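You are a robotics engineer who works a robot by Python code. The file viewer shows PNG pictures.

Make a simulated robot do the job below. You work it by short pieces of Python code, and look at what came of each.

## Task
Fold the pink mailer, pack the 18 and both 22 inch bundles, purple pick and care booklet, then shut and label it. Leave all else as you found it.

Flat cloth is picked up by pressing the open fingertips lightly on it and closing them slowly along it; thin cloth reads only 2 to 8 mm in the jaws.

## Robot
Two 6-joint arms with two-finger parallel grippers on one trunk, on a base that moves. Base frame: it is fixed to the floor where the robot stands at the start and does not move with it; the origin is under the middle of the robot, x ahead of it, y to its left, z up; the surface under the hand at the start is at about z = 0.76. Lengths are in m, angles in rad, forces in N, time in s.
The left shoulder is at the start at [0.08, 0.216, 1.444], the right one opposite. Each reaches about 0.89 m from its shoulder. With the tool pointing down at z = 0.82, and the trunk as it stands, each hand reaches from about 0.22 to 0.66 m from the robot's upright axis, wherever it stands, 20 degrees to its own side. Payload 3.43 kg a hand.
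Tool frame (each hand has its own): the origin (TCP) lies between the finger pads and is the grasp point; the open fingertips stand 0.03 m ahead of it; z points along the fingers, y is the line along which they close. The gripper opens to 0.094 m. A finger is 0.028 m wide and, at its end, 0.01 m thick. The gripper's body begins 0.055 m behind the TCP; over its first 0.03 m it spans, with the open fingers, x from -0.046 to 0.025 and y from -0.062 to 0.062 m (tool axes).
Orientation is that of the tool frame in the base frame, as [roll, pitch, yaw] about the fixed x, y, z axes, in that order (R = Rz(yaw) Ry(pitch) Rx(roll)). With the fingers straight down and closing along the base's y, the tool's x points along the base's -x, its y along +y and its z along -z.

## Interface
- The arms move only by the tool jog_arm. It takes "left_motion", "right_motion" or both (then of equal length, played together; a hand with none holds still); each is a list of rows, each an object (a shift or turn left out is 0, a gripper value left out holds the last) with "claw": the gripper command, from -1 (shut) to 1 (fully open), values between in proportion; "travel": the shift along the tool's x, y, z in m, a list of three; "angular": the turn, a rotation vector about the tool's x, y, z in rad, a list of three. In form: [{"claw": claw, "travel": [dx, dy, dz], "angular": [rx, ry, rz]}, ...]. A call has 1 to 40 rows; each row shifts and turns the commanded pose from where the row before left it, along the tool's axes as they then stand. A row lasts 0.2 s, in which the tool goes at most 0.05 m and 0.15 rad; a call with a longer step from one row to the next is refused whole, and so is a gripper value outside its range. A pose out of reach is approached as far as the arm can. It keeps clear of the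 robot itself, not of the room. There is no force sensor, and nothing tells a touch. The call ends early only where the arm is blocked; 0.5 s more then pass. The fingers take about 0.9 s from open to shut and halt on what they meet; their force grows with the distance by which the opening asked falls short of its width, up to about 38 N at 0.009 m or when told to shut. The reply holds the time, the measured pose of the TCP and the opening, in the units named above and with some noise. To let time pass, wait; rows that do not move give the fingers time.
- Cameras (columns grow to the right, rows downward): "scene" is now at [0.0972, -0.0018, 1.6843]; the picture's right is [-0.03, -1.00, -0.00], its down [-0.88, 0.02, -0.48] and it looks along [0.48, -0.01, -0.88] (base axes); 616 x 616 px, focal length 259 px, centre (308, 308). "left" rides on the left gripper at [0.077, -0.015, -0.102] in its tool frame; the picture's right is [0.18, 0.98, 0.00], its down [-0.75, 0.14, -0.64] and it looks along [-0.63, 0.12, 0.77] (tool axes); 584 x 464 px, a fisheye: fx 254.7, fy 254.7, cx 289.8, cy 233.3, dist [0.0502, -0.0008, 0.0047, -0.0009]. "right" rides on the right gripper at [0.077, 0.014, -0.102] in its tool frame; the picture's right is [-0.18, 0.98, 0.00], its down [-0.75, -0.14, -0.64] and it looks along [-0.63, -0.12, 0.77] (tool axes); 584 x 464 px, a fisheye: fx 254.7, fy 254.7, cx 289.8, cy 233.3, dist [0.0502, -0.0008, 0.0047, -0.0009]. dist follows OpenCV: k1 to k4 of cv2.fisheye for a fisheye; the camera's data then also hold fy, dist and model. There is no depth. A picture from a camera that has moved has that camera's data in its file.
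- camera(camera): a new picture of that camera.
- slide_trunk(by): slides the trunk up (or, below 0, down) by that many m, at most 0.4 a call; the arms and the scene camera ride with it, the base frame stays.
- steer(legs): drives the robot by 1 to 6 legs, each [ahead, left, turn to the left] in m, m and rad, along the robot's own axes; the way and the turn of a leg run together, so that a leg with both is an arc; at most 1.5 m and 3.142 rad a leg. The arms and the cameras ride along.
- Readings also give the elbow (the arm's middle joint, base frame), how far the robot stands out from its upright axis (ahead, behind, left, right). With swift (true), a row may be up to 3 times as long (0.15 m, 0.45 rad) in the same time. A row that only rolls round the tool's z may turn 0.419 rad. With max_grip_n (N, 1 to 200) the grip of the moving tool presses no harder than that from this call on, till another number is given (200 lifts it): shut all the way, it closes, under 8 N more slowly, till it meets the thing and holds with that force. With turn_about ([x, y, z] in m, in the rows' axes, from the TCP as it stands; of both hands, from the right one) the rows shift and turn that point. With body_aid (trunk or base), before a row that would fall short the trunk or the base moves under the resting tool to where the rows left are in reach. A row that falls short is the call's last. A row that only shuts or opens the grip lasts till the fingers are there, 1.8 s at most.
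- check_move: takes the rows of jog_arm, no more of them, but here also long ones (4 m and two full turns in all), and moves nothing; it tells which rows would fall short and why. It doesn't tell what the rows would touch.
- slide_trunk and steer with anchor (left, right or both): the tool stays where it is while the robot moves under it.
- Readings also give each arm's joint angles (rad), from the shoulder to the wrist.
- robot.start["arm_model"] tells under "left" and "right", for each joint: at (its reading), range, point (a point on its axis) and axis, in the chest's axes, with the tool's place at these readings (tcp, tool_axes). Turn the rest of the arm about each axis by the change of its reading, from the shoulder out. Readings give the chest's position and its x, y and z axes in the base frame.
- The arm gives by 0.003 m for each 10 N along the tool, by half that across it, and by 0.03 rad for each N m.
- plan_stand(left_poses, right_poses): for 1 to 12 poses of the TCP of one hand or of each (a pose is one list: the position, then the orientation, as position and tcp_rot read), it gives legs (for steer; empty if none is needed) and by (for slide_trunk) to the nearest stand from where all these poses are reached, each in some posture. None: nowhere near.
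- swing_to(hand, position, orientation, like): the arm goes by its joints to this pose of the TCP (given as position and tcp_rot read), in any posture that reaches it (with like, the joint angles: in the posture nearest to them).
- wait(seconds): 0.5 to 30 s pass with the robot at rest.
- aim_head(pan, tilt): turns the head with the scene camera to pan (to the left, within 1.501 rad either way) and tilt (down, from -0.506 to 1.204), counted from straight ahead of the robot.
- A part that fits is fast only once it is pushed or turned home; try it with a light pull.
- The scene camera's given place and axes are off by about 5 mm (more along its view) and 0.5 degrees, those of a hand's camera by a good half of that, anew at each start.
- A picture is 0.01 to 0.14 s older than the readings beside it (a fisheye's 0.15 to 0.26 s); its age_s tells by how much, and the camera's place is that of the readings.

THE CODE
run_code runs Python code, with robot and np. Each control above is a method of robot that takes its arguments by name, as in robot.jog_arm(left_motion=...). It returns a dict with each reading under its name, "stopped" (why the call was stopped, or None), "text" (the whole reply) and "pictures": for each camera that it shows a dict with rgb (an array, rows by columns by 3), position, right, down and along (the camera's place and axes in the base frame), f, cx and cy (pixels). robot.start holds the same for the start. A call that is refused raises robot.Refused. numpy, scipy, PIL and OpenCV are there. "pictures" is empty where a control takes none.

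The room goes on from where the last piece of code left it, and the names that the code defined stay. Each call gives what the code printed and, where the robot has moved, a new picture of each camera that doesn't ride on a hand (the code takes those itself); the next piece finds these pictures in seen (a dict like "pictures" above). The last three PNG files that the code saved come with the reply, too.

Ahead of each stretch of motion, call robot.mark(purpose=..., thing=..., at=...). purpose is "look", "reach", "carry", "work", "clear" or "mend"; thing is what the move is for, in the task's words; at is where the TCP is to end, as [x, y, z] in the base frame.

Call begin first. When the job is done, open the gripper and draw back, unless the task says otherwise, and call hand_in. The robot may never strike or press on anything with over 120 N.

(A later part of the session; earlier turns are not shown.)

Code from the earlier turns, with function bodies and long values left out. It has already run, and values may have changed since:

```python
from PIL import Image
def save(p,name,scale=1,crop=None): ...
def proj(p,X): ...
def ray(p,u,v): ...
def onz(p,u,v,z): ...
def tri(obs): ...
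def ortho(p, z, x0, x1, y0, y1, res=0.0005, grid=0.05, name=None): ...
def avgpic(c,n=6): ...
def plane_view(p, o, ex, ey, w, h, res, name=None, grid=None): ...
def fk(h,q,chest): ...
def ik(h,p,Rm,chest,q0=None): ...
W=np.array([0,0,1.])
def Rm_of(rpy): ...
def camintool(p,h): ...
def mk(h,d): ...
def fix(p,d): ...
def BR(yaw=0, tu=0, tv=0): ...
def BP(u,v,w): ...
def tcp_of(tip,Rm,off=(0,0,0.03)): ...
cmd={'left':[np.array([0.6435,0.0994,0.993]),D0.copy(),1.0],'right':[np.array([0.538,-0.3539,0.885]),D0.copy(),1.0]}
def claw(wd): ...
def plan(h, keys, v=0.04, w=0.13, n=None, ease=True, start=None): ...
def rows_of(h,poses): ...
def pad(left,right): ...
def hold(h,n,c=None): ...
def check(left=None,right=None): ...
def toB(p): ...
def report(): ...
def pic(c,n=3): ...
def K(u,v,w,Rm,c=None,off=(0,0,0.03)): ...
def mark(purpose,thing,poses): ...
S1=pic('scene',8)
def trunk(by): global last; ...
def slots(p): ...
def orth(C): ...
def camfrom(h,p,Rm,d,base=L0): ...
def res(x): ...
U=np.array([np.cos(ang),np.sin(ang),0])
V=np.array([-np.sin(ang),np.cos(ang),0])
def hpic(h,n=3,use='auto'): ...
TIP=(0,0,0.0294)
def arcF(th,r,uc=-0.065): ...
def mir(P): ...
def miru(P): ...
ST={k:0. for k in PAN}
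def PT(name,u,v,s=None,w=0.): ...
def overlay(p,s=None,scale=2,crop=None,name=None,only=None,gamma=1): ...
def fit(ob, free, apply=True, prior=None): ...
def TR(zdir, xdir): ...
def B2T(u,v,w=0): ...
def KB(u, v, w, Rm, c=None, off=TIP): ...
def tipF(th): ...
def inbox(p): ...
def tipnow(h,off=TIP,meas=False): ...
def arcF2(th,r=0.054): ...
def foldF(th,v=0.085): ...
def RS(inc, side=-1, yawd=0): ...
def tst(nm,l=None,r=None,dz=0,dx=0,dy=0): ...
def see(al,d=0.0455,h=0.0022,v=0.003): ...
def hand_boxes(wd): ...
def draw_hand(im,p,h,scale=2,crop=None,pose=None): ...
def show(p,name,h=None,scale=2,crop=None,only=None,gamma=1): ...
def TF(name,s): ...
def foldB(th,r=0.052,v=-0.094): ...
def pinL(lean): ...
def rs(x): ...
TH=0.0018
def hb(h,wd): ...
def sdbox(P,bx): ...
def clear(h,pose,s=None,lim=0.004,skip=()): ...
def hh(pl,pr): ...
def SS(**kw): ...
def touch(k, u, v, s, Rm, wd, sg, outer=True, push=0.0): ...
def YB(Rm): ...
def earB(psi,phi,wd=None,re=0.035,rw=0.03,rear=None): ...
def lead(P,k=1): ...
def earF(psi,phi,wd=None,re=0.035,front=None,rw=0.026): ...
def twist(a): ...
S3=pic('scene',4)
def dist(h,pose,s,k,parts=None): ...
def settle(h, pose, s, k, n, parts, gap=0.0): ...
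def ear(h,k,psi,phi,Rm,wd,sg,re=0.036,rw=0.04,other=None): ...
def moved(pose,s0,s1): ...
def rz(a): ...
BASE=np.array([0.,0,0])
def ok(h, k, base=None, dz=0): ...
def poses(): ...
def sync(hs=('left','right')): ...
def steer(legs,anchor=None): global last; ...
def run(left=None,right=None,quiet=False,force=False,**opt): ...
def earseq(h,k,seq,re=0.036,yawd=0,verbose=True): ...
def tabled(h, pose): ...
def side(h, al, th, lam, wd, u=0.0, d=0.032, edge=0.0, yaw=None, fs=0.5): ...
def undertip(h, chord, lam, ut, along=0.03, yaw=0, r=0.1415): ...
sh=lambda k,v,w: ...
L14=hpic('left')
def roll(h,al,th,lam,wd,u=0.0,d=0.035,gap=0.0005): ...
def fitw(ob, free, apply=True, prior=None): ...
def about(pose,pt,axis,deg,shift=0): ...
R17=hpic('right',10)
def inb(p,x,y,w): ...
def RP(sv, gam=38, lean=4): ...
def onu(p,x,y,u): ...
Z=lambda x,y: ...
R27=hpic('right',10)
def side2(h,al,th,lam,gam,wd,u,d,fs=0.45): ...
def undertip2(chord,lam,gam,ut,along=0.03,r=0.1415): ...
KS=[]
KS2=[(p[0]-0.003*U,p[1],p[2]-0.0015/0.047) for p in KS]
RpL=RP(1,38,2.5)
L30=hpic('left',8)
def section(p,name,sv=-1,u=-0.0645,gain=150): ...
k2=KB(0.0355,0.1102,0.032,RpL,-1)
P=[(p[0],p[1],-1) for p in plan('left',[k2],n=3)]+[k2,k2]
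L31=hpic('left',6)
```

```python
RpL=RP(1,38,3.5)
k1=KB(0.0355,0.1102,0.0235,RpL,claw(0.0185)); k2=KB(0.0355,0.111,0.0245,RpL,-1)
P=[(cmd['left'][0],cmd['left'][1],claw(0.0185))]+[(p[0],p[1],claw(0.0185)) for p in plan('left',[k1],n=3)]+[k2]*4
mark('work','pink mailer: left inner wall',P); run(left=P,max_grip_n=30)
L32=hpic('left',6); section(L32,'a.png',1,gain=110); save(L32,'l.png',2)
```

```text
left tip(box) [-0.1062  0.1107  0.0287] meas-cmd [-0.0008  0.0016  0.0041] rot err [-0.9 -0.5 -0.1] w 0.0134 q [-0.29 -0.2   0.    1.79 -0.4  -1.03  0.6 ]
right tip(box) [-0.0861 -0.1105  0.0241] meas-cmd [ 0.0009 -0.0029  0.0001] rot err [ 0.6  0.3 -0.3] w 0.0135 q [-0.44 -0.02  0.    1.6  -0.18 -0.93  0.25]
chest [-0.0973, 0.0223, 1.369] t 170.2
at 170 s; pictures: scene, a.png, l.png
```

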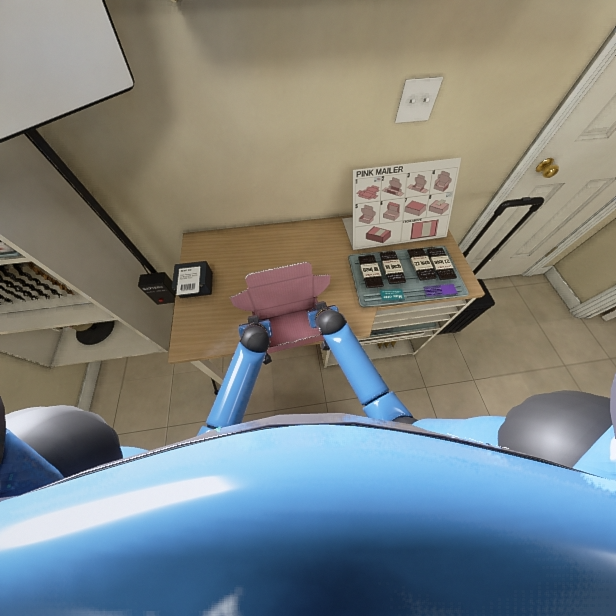

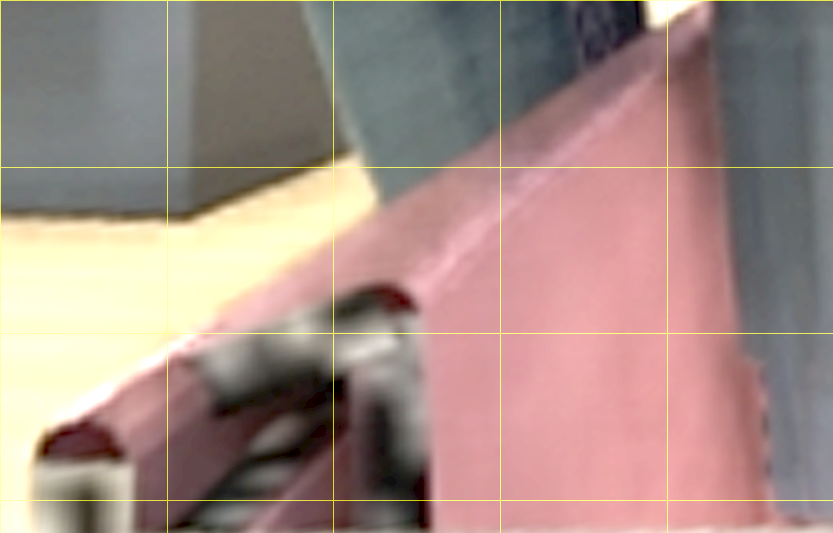

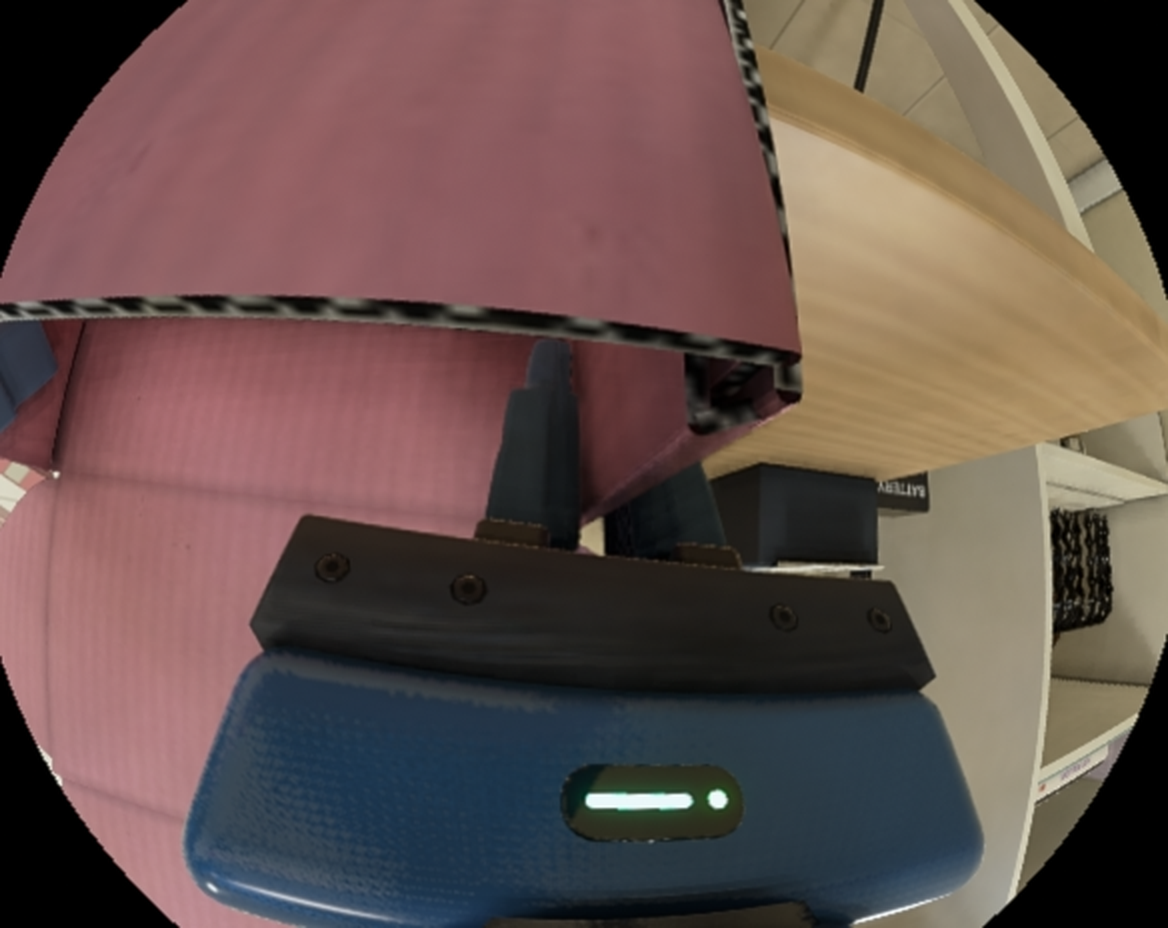

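```python
k3=KB(0.0355,0.1112,0.001,RpL,-1)
P=hold('left',1)+plan('left',[k3],n=6)+[k3]
mark('work','pink mailer: left inner wall',P); run(left=P,max_grip_n=9)
L33=hpic('left',6); section(L33,'a.png',1,gain=110)
```

```text
left tip(box) [-0.1075  0.1092  0.0148] meas-cmd [-0.0014  0.0001  0.0142] rot err [-1.2  1.  -0.5] w 0.0153 q [-0.28 -0.19  0.    1.74 -0.37 -1.02  0.58]
right tip(box) [-0.0875 -0.1096  0.0231] meas-cmd [-0.0005 -0.0019 -0.0009] rot err [ 0.6  0.2 -0.5] w 0.0135 q [-0.44 -0.02  0.    1.59 -0.18 -0.93  0.26]
chest [-0.1, 0.0228, 1.3697] t 171.9
at 172 s; pictures: scene, a.png
```

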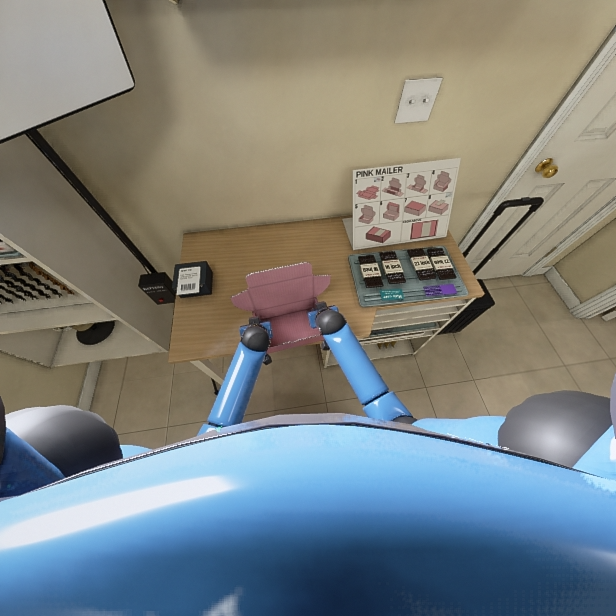

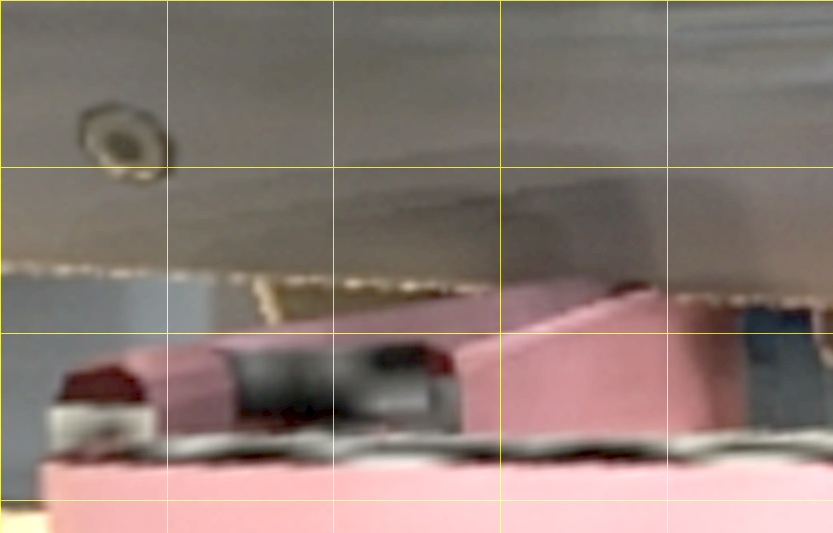

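```python
P=hold('left',3); mark('work','pink mailer: left inner wall',P); run(left=P,max_grip_n=16,quiet=True)
k7=KB(0.0355,0.110,0.002,RpL,claw(0.028)); k8=KB(0.034,0.1095,0.03,RpL,claw(0.028))
P=[k7]*2+plan('left',[k8],start=k7,n=4)
mark('clear','pink mailer: left inner wall',P); run(left=P)
L34=hpic('left',6); section(L34,'a.png',1,gain=110); save(L34,'l.png',2); S34=pic('scene',6); save(S34,'s.png',6,(205,245,365,375))
```

```text
left tip(box) [-0.107   0.1086  0.0302] meas-cmd [-0.      0.0008  0.0002] rot err [-0.   0.  -0.3] w 0.0283 q [-0.3  -0.2   0.    1.79 -0.41 -1.06  0.6 ]
right tip(box) [-0.0856 -0.1093  0.0227] meas-cmd [ 0.0015 -0.0017 -0.0013] rot err [ 0.6  0.3 -0.2] w 0.0134 q [-0.44 -0.02  0.    1.6  -0.18 -0.93  0.25]
chest [-0.0963, 0.0227, 1.3683] t 174.3
at 174 s; pictures: scene, a.png, l.png, s.png
```

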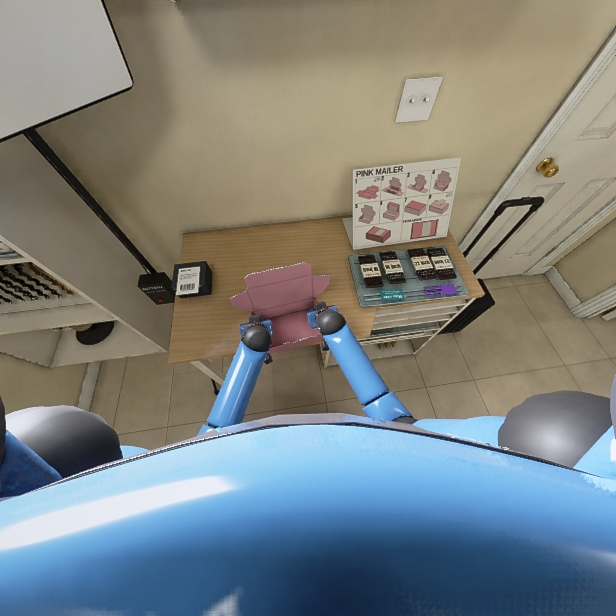

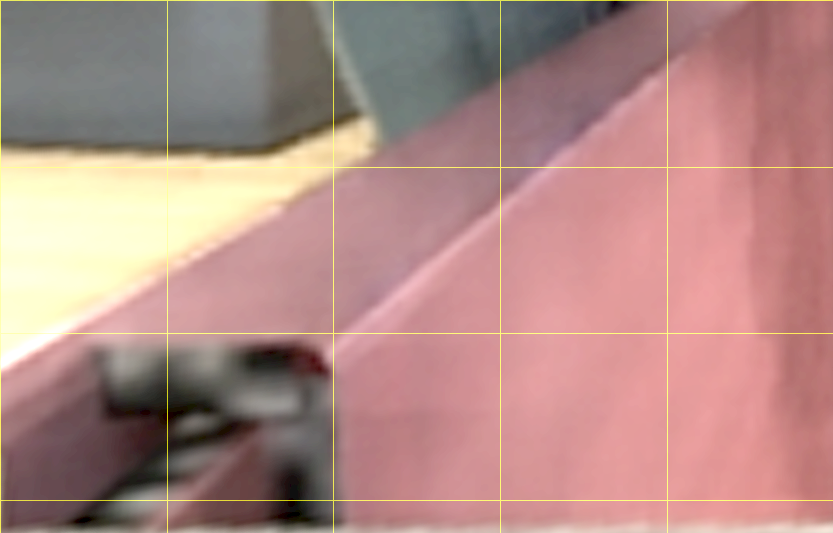

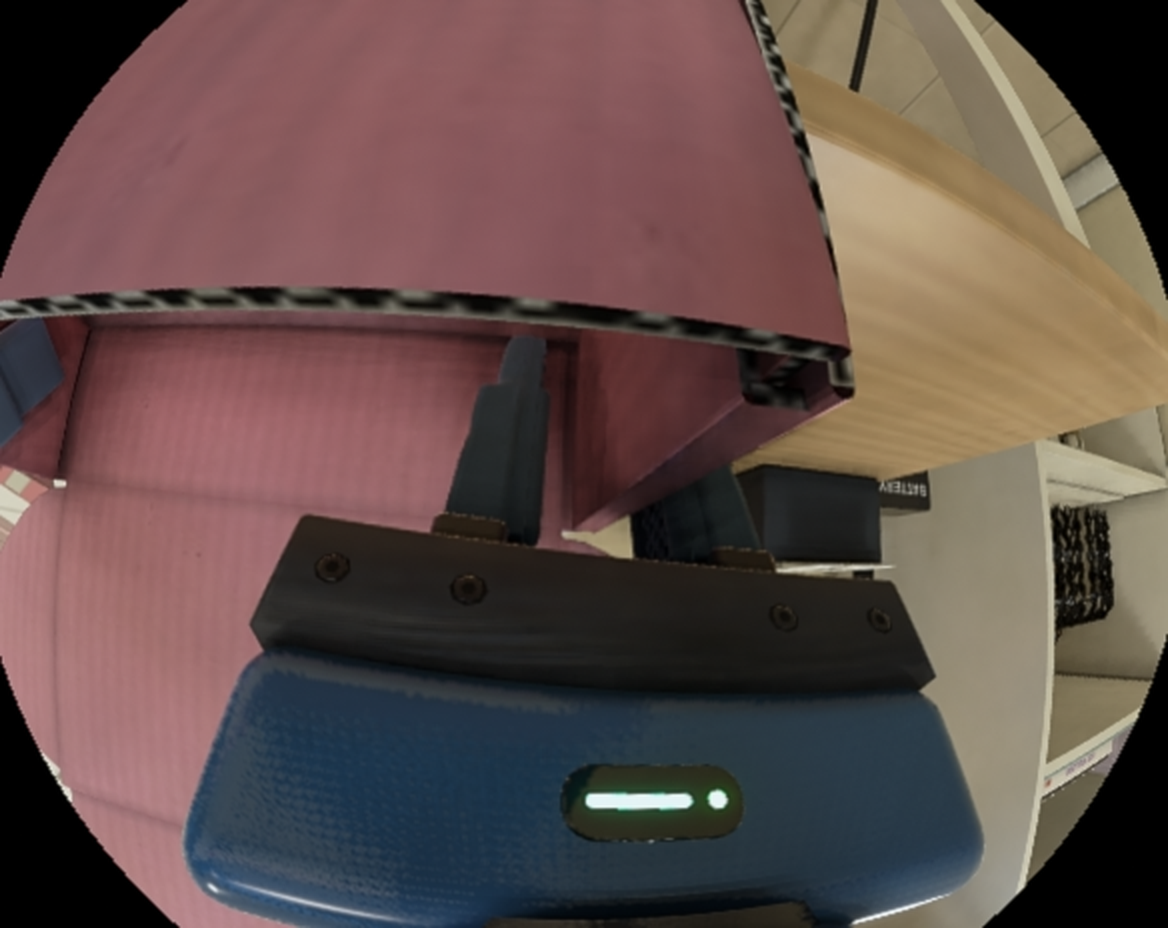

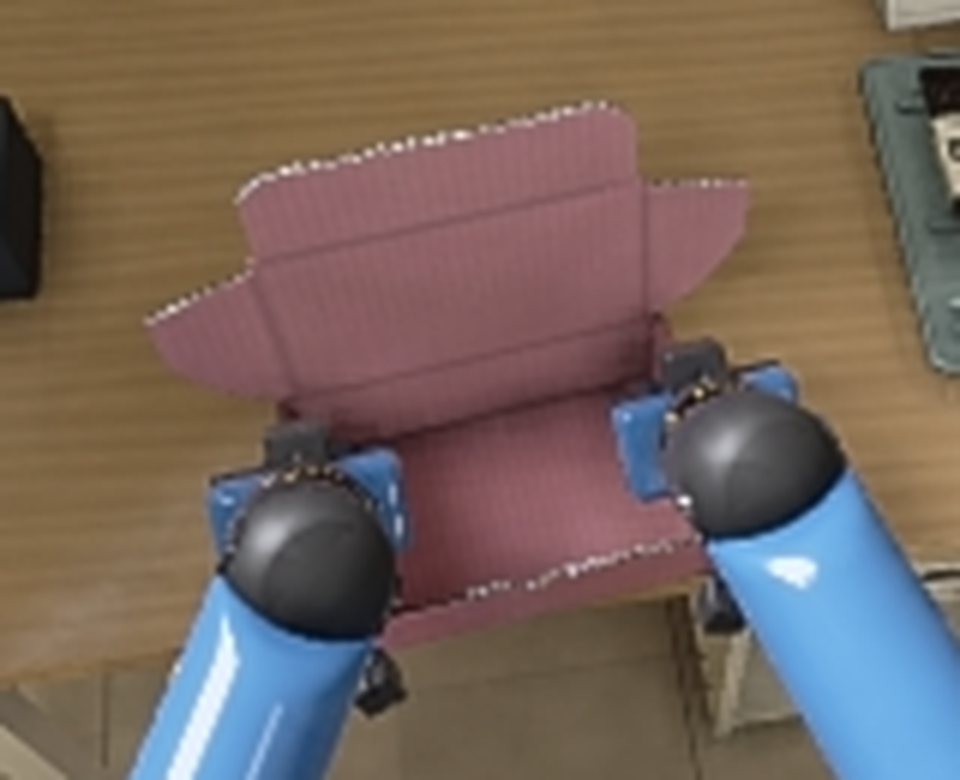

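```python
ST.update(oL=89,sL=90,iL=90,eBL=90,eFL=90)
S35=pic('scene',16)
def topview(p,w,name,u0=0.2,v0=-0.26,du=0.32,dv=0.48,res=0.0004,grid=0.02):
    return plane_view(p,BP(u0,v0,w),-V,-U,dv,du,res,name,grid)
topview(S35,0.035,'a.png'); topview(S3,0.035,'b.png')
save(L14,'c.png',8,(165,0,300,60))
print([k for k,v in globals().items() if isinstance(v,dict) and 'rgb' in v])
```

```text
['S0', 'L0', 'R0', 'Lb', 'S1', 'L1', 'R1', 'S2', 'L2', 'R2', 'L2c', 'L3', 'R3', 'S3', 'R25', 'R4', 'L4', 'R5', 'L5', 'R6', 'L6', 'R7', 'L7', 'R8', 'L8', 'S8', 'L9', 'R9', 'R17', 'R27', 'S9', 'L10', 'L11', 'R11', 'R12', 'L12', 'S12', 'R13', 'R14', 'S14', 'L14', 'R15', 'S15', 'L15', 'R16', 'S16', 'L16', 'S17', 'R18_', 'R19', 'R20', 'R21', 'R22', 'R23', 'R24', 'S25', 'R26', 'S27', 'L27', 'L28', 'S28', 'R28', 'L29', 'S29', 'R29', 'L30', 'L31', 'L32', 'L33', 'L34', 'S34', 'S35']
at 174 s; pictures: a.png, b.png, c.png
```

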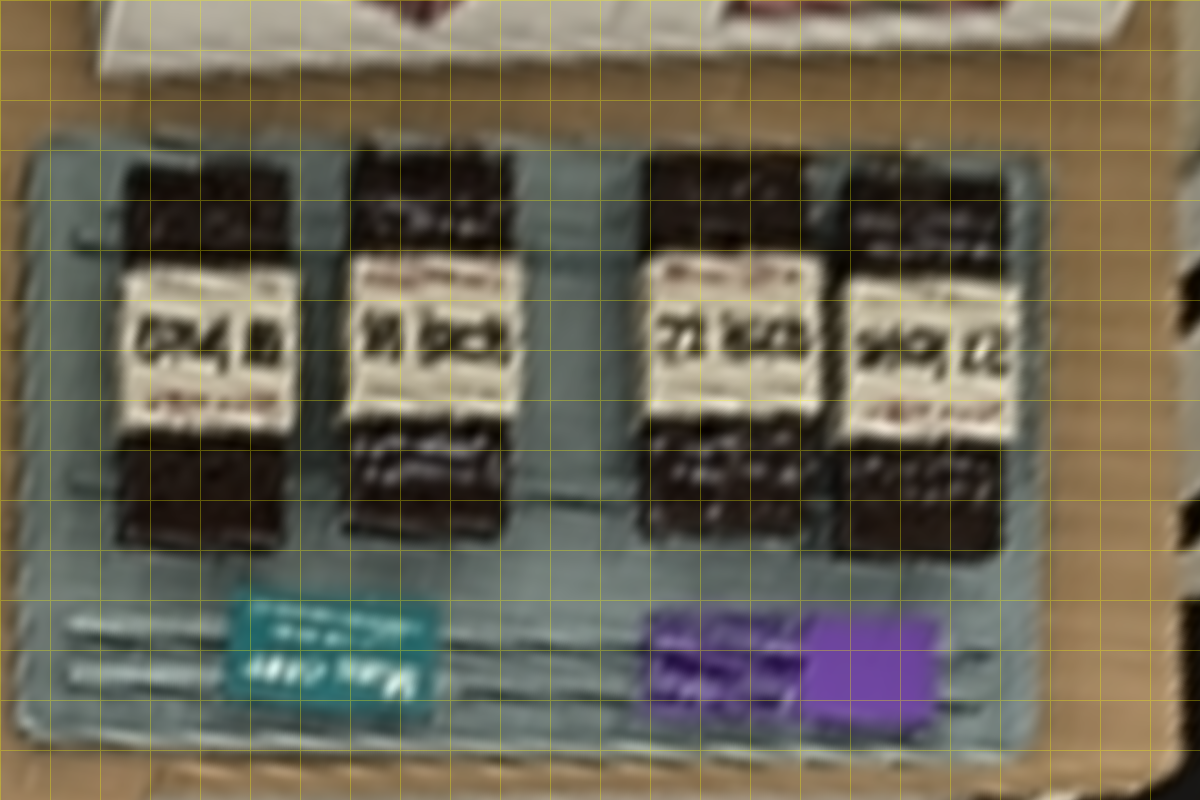

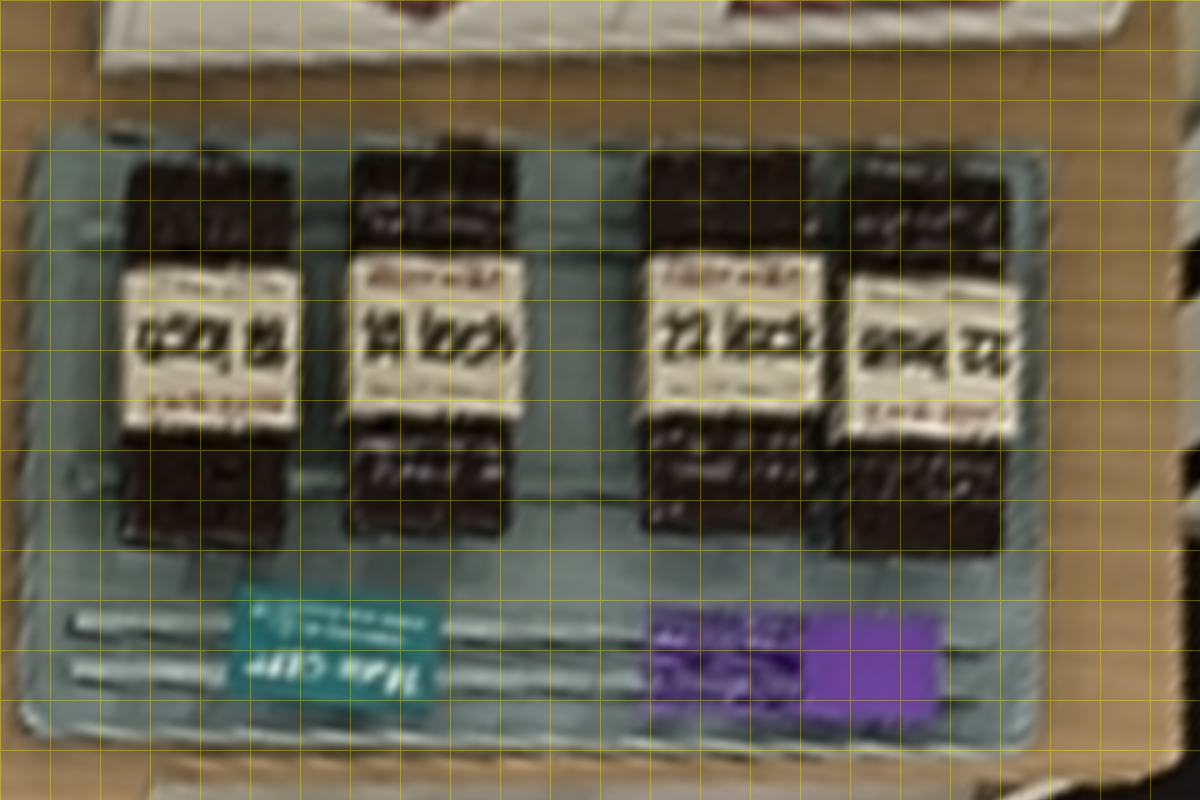

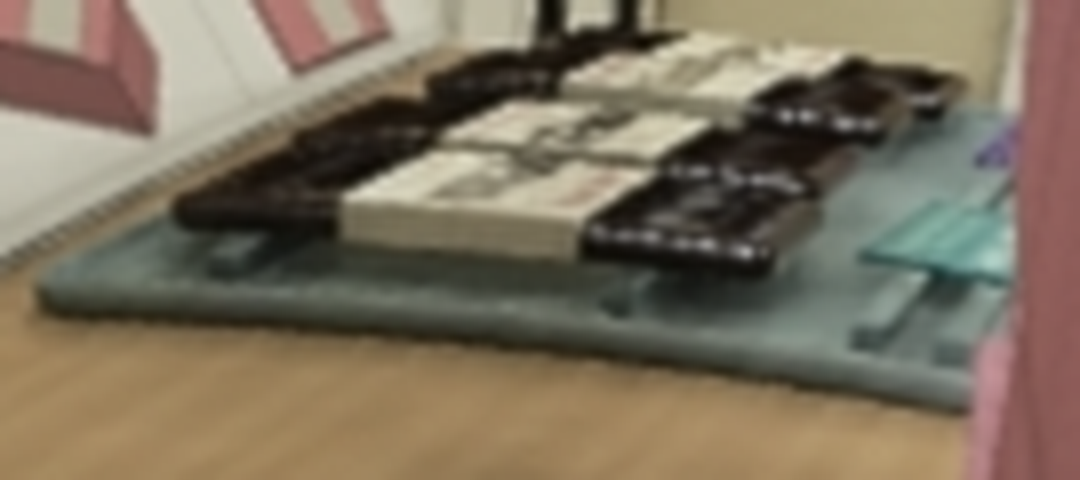

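```python
def onv(p,x,y,v):
    o=toB(np.array(p['position'])); d=np.stack([U,V,W])@ray(p,x,y); return np.round(o+d*(v-o[1])/d[1],4)
Z=lambda x,y:(165+x/8,y/8)
for nm,px in (('band top far',(340,200)),('band top near',(582,222)),('band bot far',(340,246)),('band bot near',(582,266)),('end far top',(175,205)),('end near top',(775,240)),('end near bot',(775,275))): print(nm,onv(L14,*Z(*px),-0.308))
print('booklet',onv(L14,*Z(862,255),-0.352)); print('tray rim',onv(L14,*Z(500,315),-0.275),onv(L14,*Z(500,345),-0.275))
def toS(p,w,X,Y,u0=0.2,v0=-0.26,res=0.0004): return proj(p,BP(u0-Y*res,v0-X*res,w))
def tri2(obs):
    A=np.zeros((3,3)); b=np.zeros(3)
    for p,x,y in obs:
        d=ray(p,x,y); M=np.eye(3)-np.outer(d,d); A+=M; b+=M@np.array(p['position'])
    return np.linalg.solve(A,b)
print(np.round(toB(tri2([(S35,*toS(S35,0.035,126,268)),(L14,*Z(340,200))])),4),np.round(toB(tri2([(S35,*toS(S35,0.035,126,424)),(L14,*Z(582,222))])),4),np.round(toB(tri2([(S35,*toS(S35,0.035,235,583)),(L14,*Z(862,255))])),4))
save(R27,'a.png',7,(0,190,190,275)); save(R17,'b.png',7,(0,230,170,350))
```

```text
band top far [ 0.0921 -0.308   0.0241]
band top near [ 0.0322 -0.308   0.0234]
band bot far [ 0.0919 -0.308   0.0125]
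band bot near [ 0.0315 -0.308   0.0125]
end far top [ 0.1349 -0.308   0.0211]
end near top [-0.0137 -0.308   0.0247]
end near bot [-0.0147 -0.308   0.0161]
booklet [-0.0286 -0.352   0.0143]
tray rim [ 0.0413 -0.275   0.0071] [ 4.09e-02 -2.75e-01 -1.00e-04]
[ 0.097  -0.314   0.0244] [ 0.0357 -0.3143  0.0232] [-0.0246 -0.3618  0.0139]
at 174 s; pictures: a.png, b.png
```

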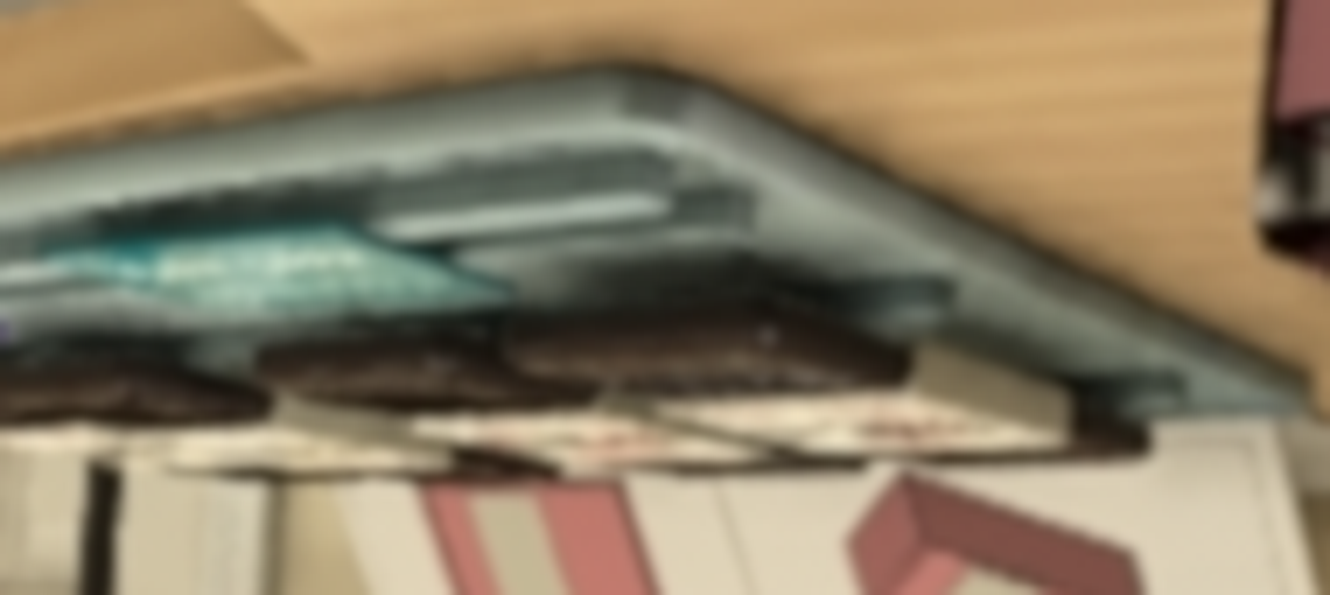

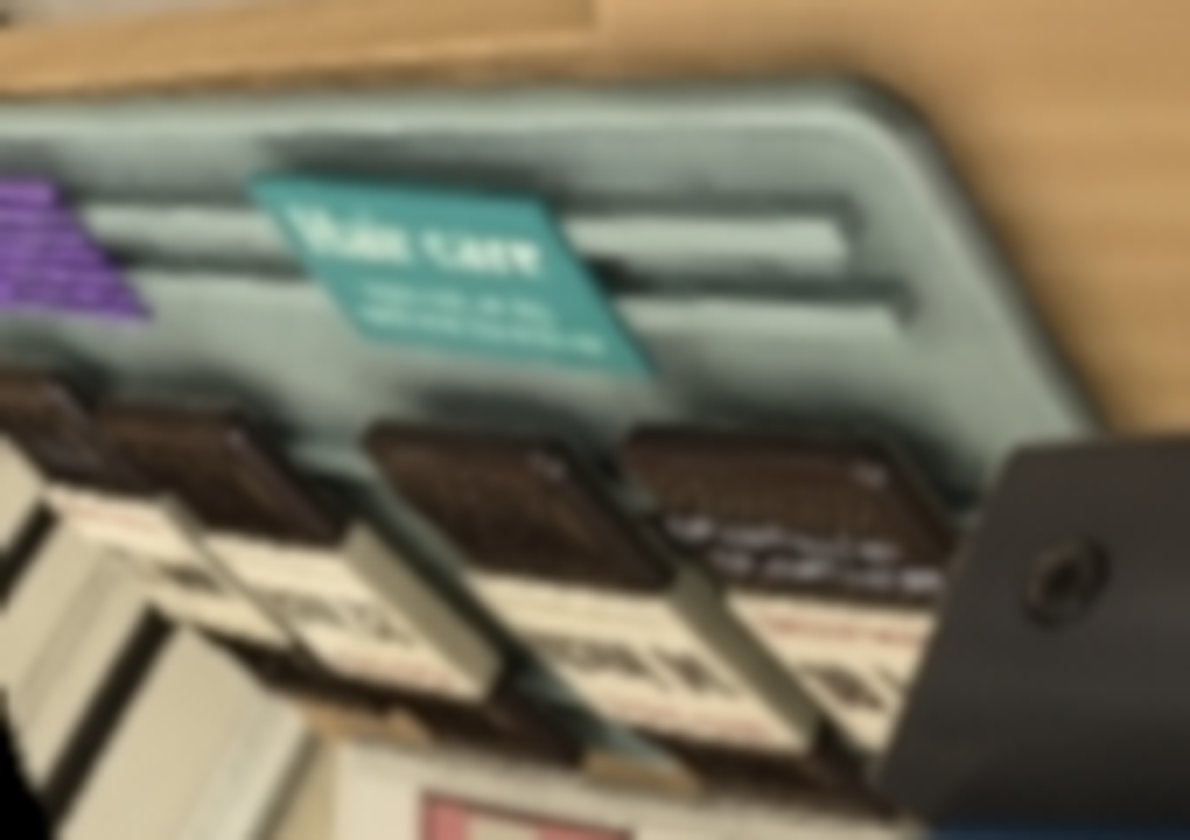

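```python
topview(S35,0.024,'a.png')
def wingpose(sv,fold,psi,eps,a=0.086,r=0.036,wd=0.012,s=None):
    k='wL' if sv>0 else 'wR'; s=dict(s or ST); s.update(lid=fold,**{k:psi})
    Rw,tw=TF(k,s); e=np.radians(eps)
    up=Rw@np.array([np.cos(e),sv*np.sin(e),0]); x=Rw@np.array([-np.sin(e),sv*np.cos(e),0]); z=-up
    Rm=np.stack([x,np.cross(z,x),z],1); Pt=Rw@np.array([0.135+a,sv*(0.103+r),-TH/2])+tw
    return (tcp_of(Pt,Rm,TIP),Rm,claw(wd))
def poses2():
    R=[K(0.066,-0.349,0.008,BR(0),0),K(0.066,-0.56,0.008,BR(0),0),K(0.06,-0.64,0.008,BR(0),0),K(0.0,-0.6,0.07,BR(0),0),K(-0.06,-0.585,0.005,BR(90),0),K(-0.047,-0.4,0.005,BR(90),0),K(-0.04,-0.3,0.095,BR(90),0),KB(0,0,0.095,BR(90),0),KB(0,0,0.002,BR(90),0)]
    C=lambda sv:[wingpose(sv,0,0,20,a=0.13),wingpose(sv,0,0,20),wingpose(sv,0,45,20),wingpose(sv,0,92,20),wingpose(sv,52,92,15)]
    T=[KB(-0.06,0,0.215,BR(0,-15,0),0),KB(-0.09,0,0.14,BR(0,-30,0),0),KB(-0.075,0,0.08,BR(0,-45,0),0)]
    L=C(1)+[KB(0.08,0.03,0.09,BR(0),0),KB(0.08,0.03,0.03,BR(0),0),K(0.045,0.335,0.11,BR(0,-60,0),0),KB(-0.05,-0.015,0.075,BR(0,-60,0),0)]
    return R,C(-1)+T,L
s0=dict(ST)
for box,base in (((0.02,-0.07),(0.06,-0.10,0)),((0.02,-0.07),(0.07,-0.07,6.8)),((0.04,-0.08),(0.09,-0.10,6.8))):
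    ST.update(du=box[0],dv=box[1],yaw=0); R,RC,L=poses2()
    for dz in (-0.03,0.0,0.05,0.1,0.135):
        print(box,base,dz,''.join(ok('right',k,base,dz) for k in R),''.join(ok('right',k,base,dz) for k in RC),''.join(ok('left',k,base,dz) for k in L))
ST.update(s0)
```

```text
(0.02, -0.07) (0.06, -0.1, 0) -0.03 ......... .....xxx xx.......
(0.02, -0.07) (0.06, -0.1, 0) 0.0 ......... .....xxx xx.......
(0.02, -0.07) (0.06, -0.1, 0) 0.05 ..x.....x .....xxx x........
(0.02, -0.07) (0.06, -0.1, 0) 0.1 .xx....xx .....xxB .........
(0.02, -0.07) (0.06, -0.1, 0) 0.135 xxx....xx .....xxB .........
(0.02, -0.07) (0.07, -0.07, 6.8) -0.03 ......x.. x....xxx xx.......
(0.02, -0.07) (0.07, -0.07, 6.8) 0.0 ......... x....xx. x........
(0.02, -0.07) (0.07, -0.07, 6.8) 0.05 ......... ......x. .........
(0.02, -0.07) (0.07, -0.07, 6.8) 0.1 ..x...... .....x.. .........
(0.02, -0.07) (0.07, -0.07, 6.8) 0.135 .xx.....x .....x.. ......x..
(0.04, -0.08) (0.09, -0.1, 6.8) -0.03 ......x.. x....xxx xx.......
(0.04, -0.08) (0.09, -0.1, 6.8) 0.0 ......... .....xxx x........
(0.04, -0.08) (0.09, -0.1, 6.8) 0.05 ......... .....xxB .........
(0.04, -0.08) (0.09, -0.1, 6.8) 0.1 ......... .....xxB .........
(0.04, -0.08) (0.09, -0.1, 6.8) 0.135 .xx.....x .....x.B ......x..
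at 174 s; pictures: scene, a.png
```

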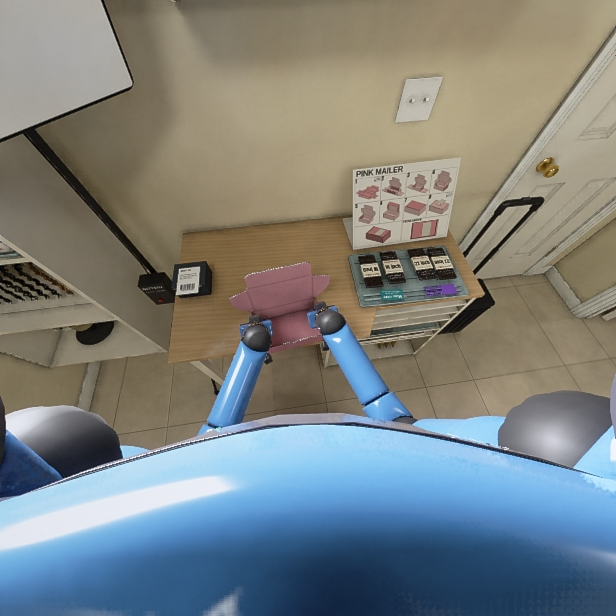

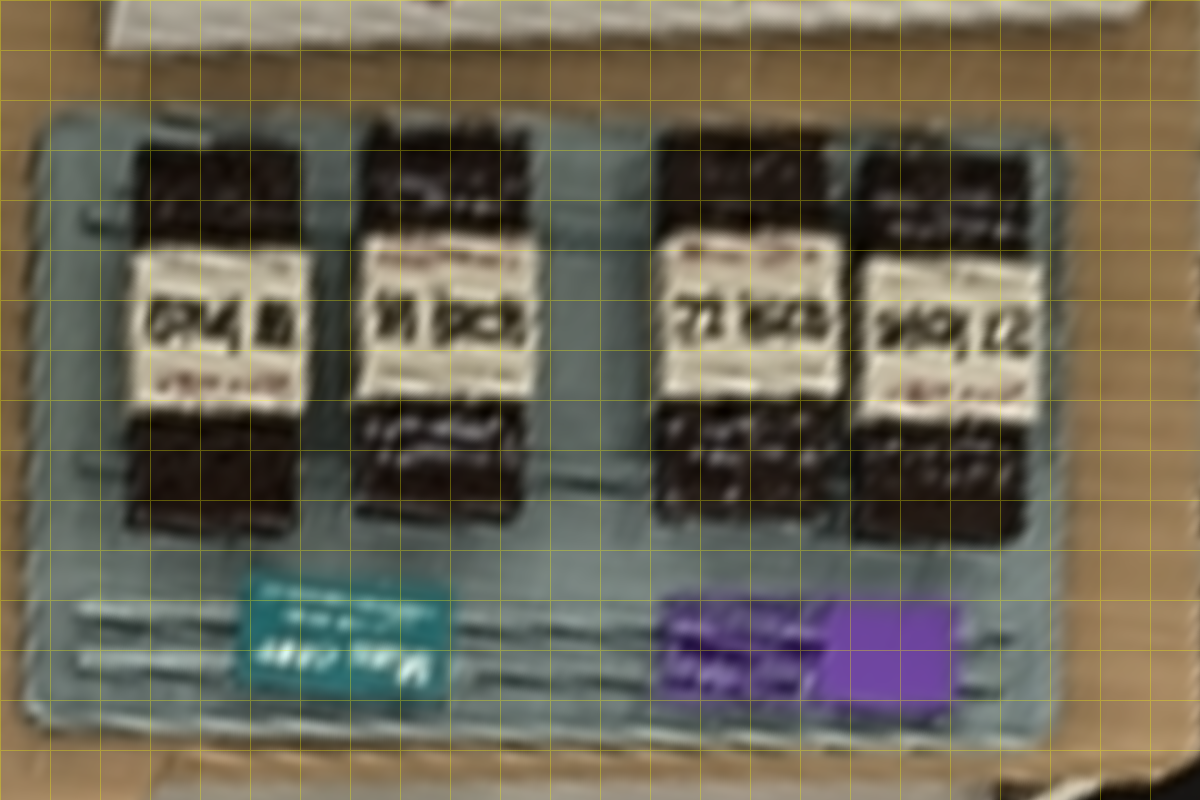

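```python
def why(h,k,base=None,dz=0):
    b=BASE if base is None else np.array(base,float); D=rz(BASE[2])@rz(b[2]).T
    p=D@(k[0]-[b[0],b[1],dz])+[BASE[0],BASE[1],0]; Rm=D@k[1]
    a=[(cmd[h][0],cmd[h][1],1),(p,Rm,1)]
    return check(a if h=='left' else None,a if h=='right' else None)[:260]
ST.update(du=0.02,dv=-0.07,yaw=0); R,RC,L=poses2()
for k in RC[5:]: print(why('right',k,(0.07,-0.07,6.8),0.05))
print([ (j.get('range')) for j in robot.start['arm_model']['right']['joints']] if 'joints' in robot.start['arm_model']['right'] else robot.start['arm_model']['right'])
ST.update(s0)
save(S1,'a.png',8,(340,150,480,275))
```

```text
every row is in reach
right hand would fall short: row 2 (row 2: the arm would meet the other arm; short by 0.018 m and 0.035 rad; the last pose is in reach with the trunk moved by 0.05 m; with body_aid the robot looks for a place from which the rows are in reach)
every row is in reach
{'at': [0.29322, 0.35291, 0.0, 1.25227, 0.0, -1.60518, -0.29322], 'range': [[-1.8675, 1.8675], [-1.15192, 2.16421], [0.0, 0.0], [0.03491, 2.56563], [-2.86234, 2.86234], [-2.00713, 2.00713], [-3.00197, 3.00197]], 'point': [[0.0796, -0.2155, 0.1021], [0.0796, -0.2155, 0.0002], [0.1156, -0.2264, -0.1018], [0.2329, -0.2618, -0.327], [0.3313, -0.2915, -0.3605], [0.5379, -0.3539, -0.353], [0.5379, -0.3539, -0.423]], 'axis': [[0.0003, -0.0001, -1.0], [-0.289, -0.9573, 0.0], [0.0, 0.0, 0.0], [-0.289, -0.9573, 0.0], [0.9568, -0.2888, 0.0346], [-0.289, -0.9573, 0.0001], [0.0003, -0.0001, -1.0]], 'slides': [False, False, False, False, False, False, False], 'tcp': [0.538, -0.3539, -0.558], 'tool_axes': [[-1.0, -0.0001, -0.0003], [-0.0001, 1.0, -0.0001], [0.0003, -0.0001, -1.0]]}
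at 174 s; pictures: scene, a.png
```

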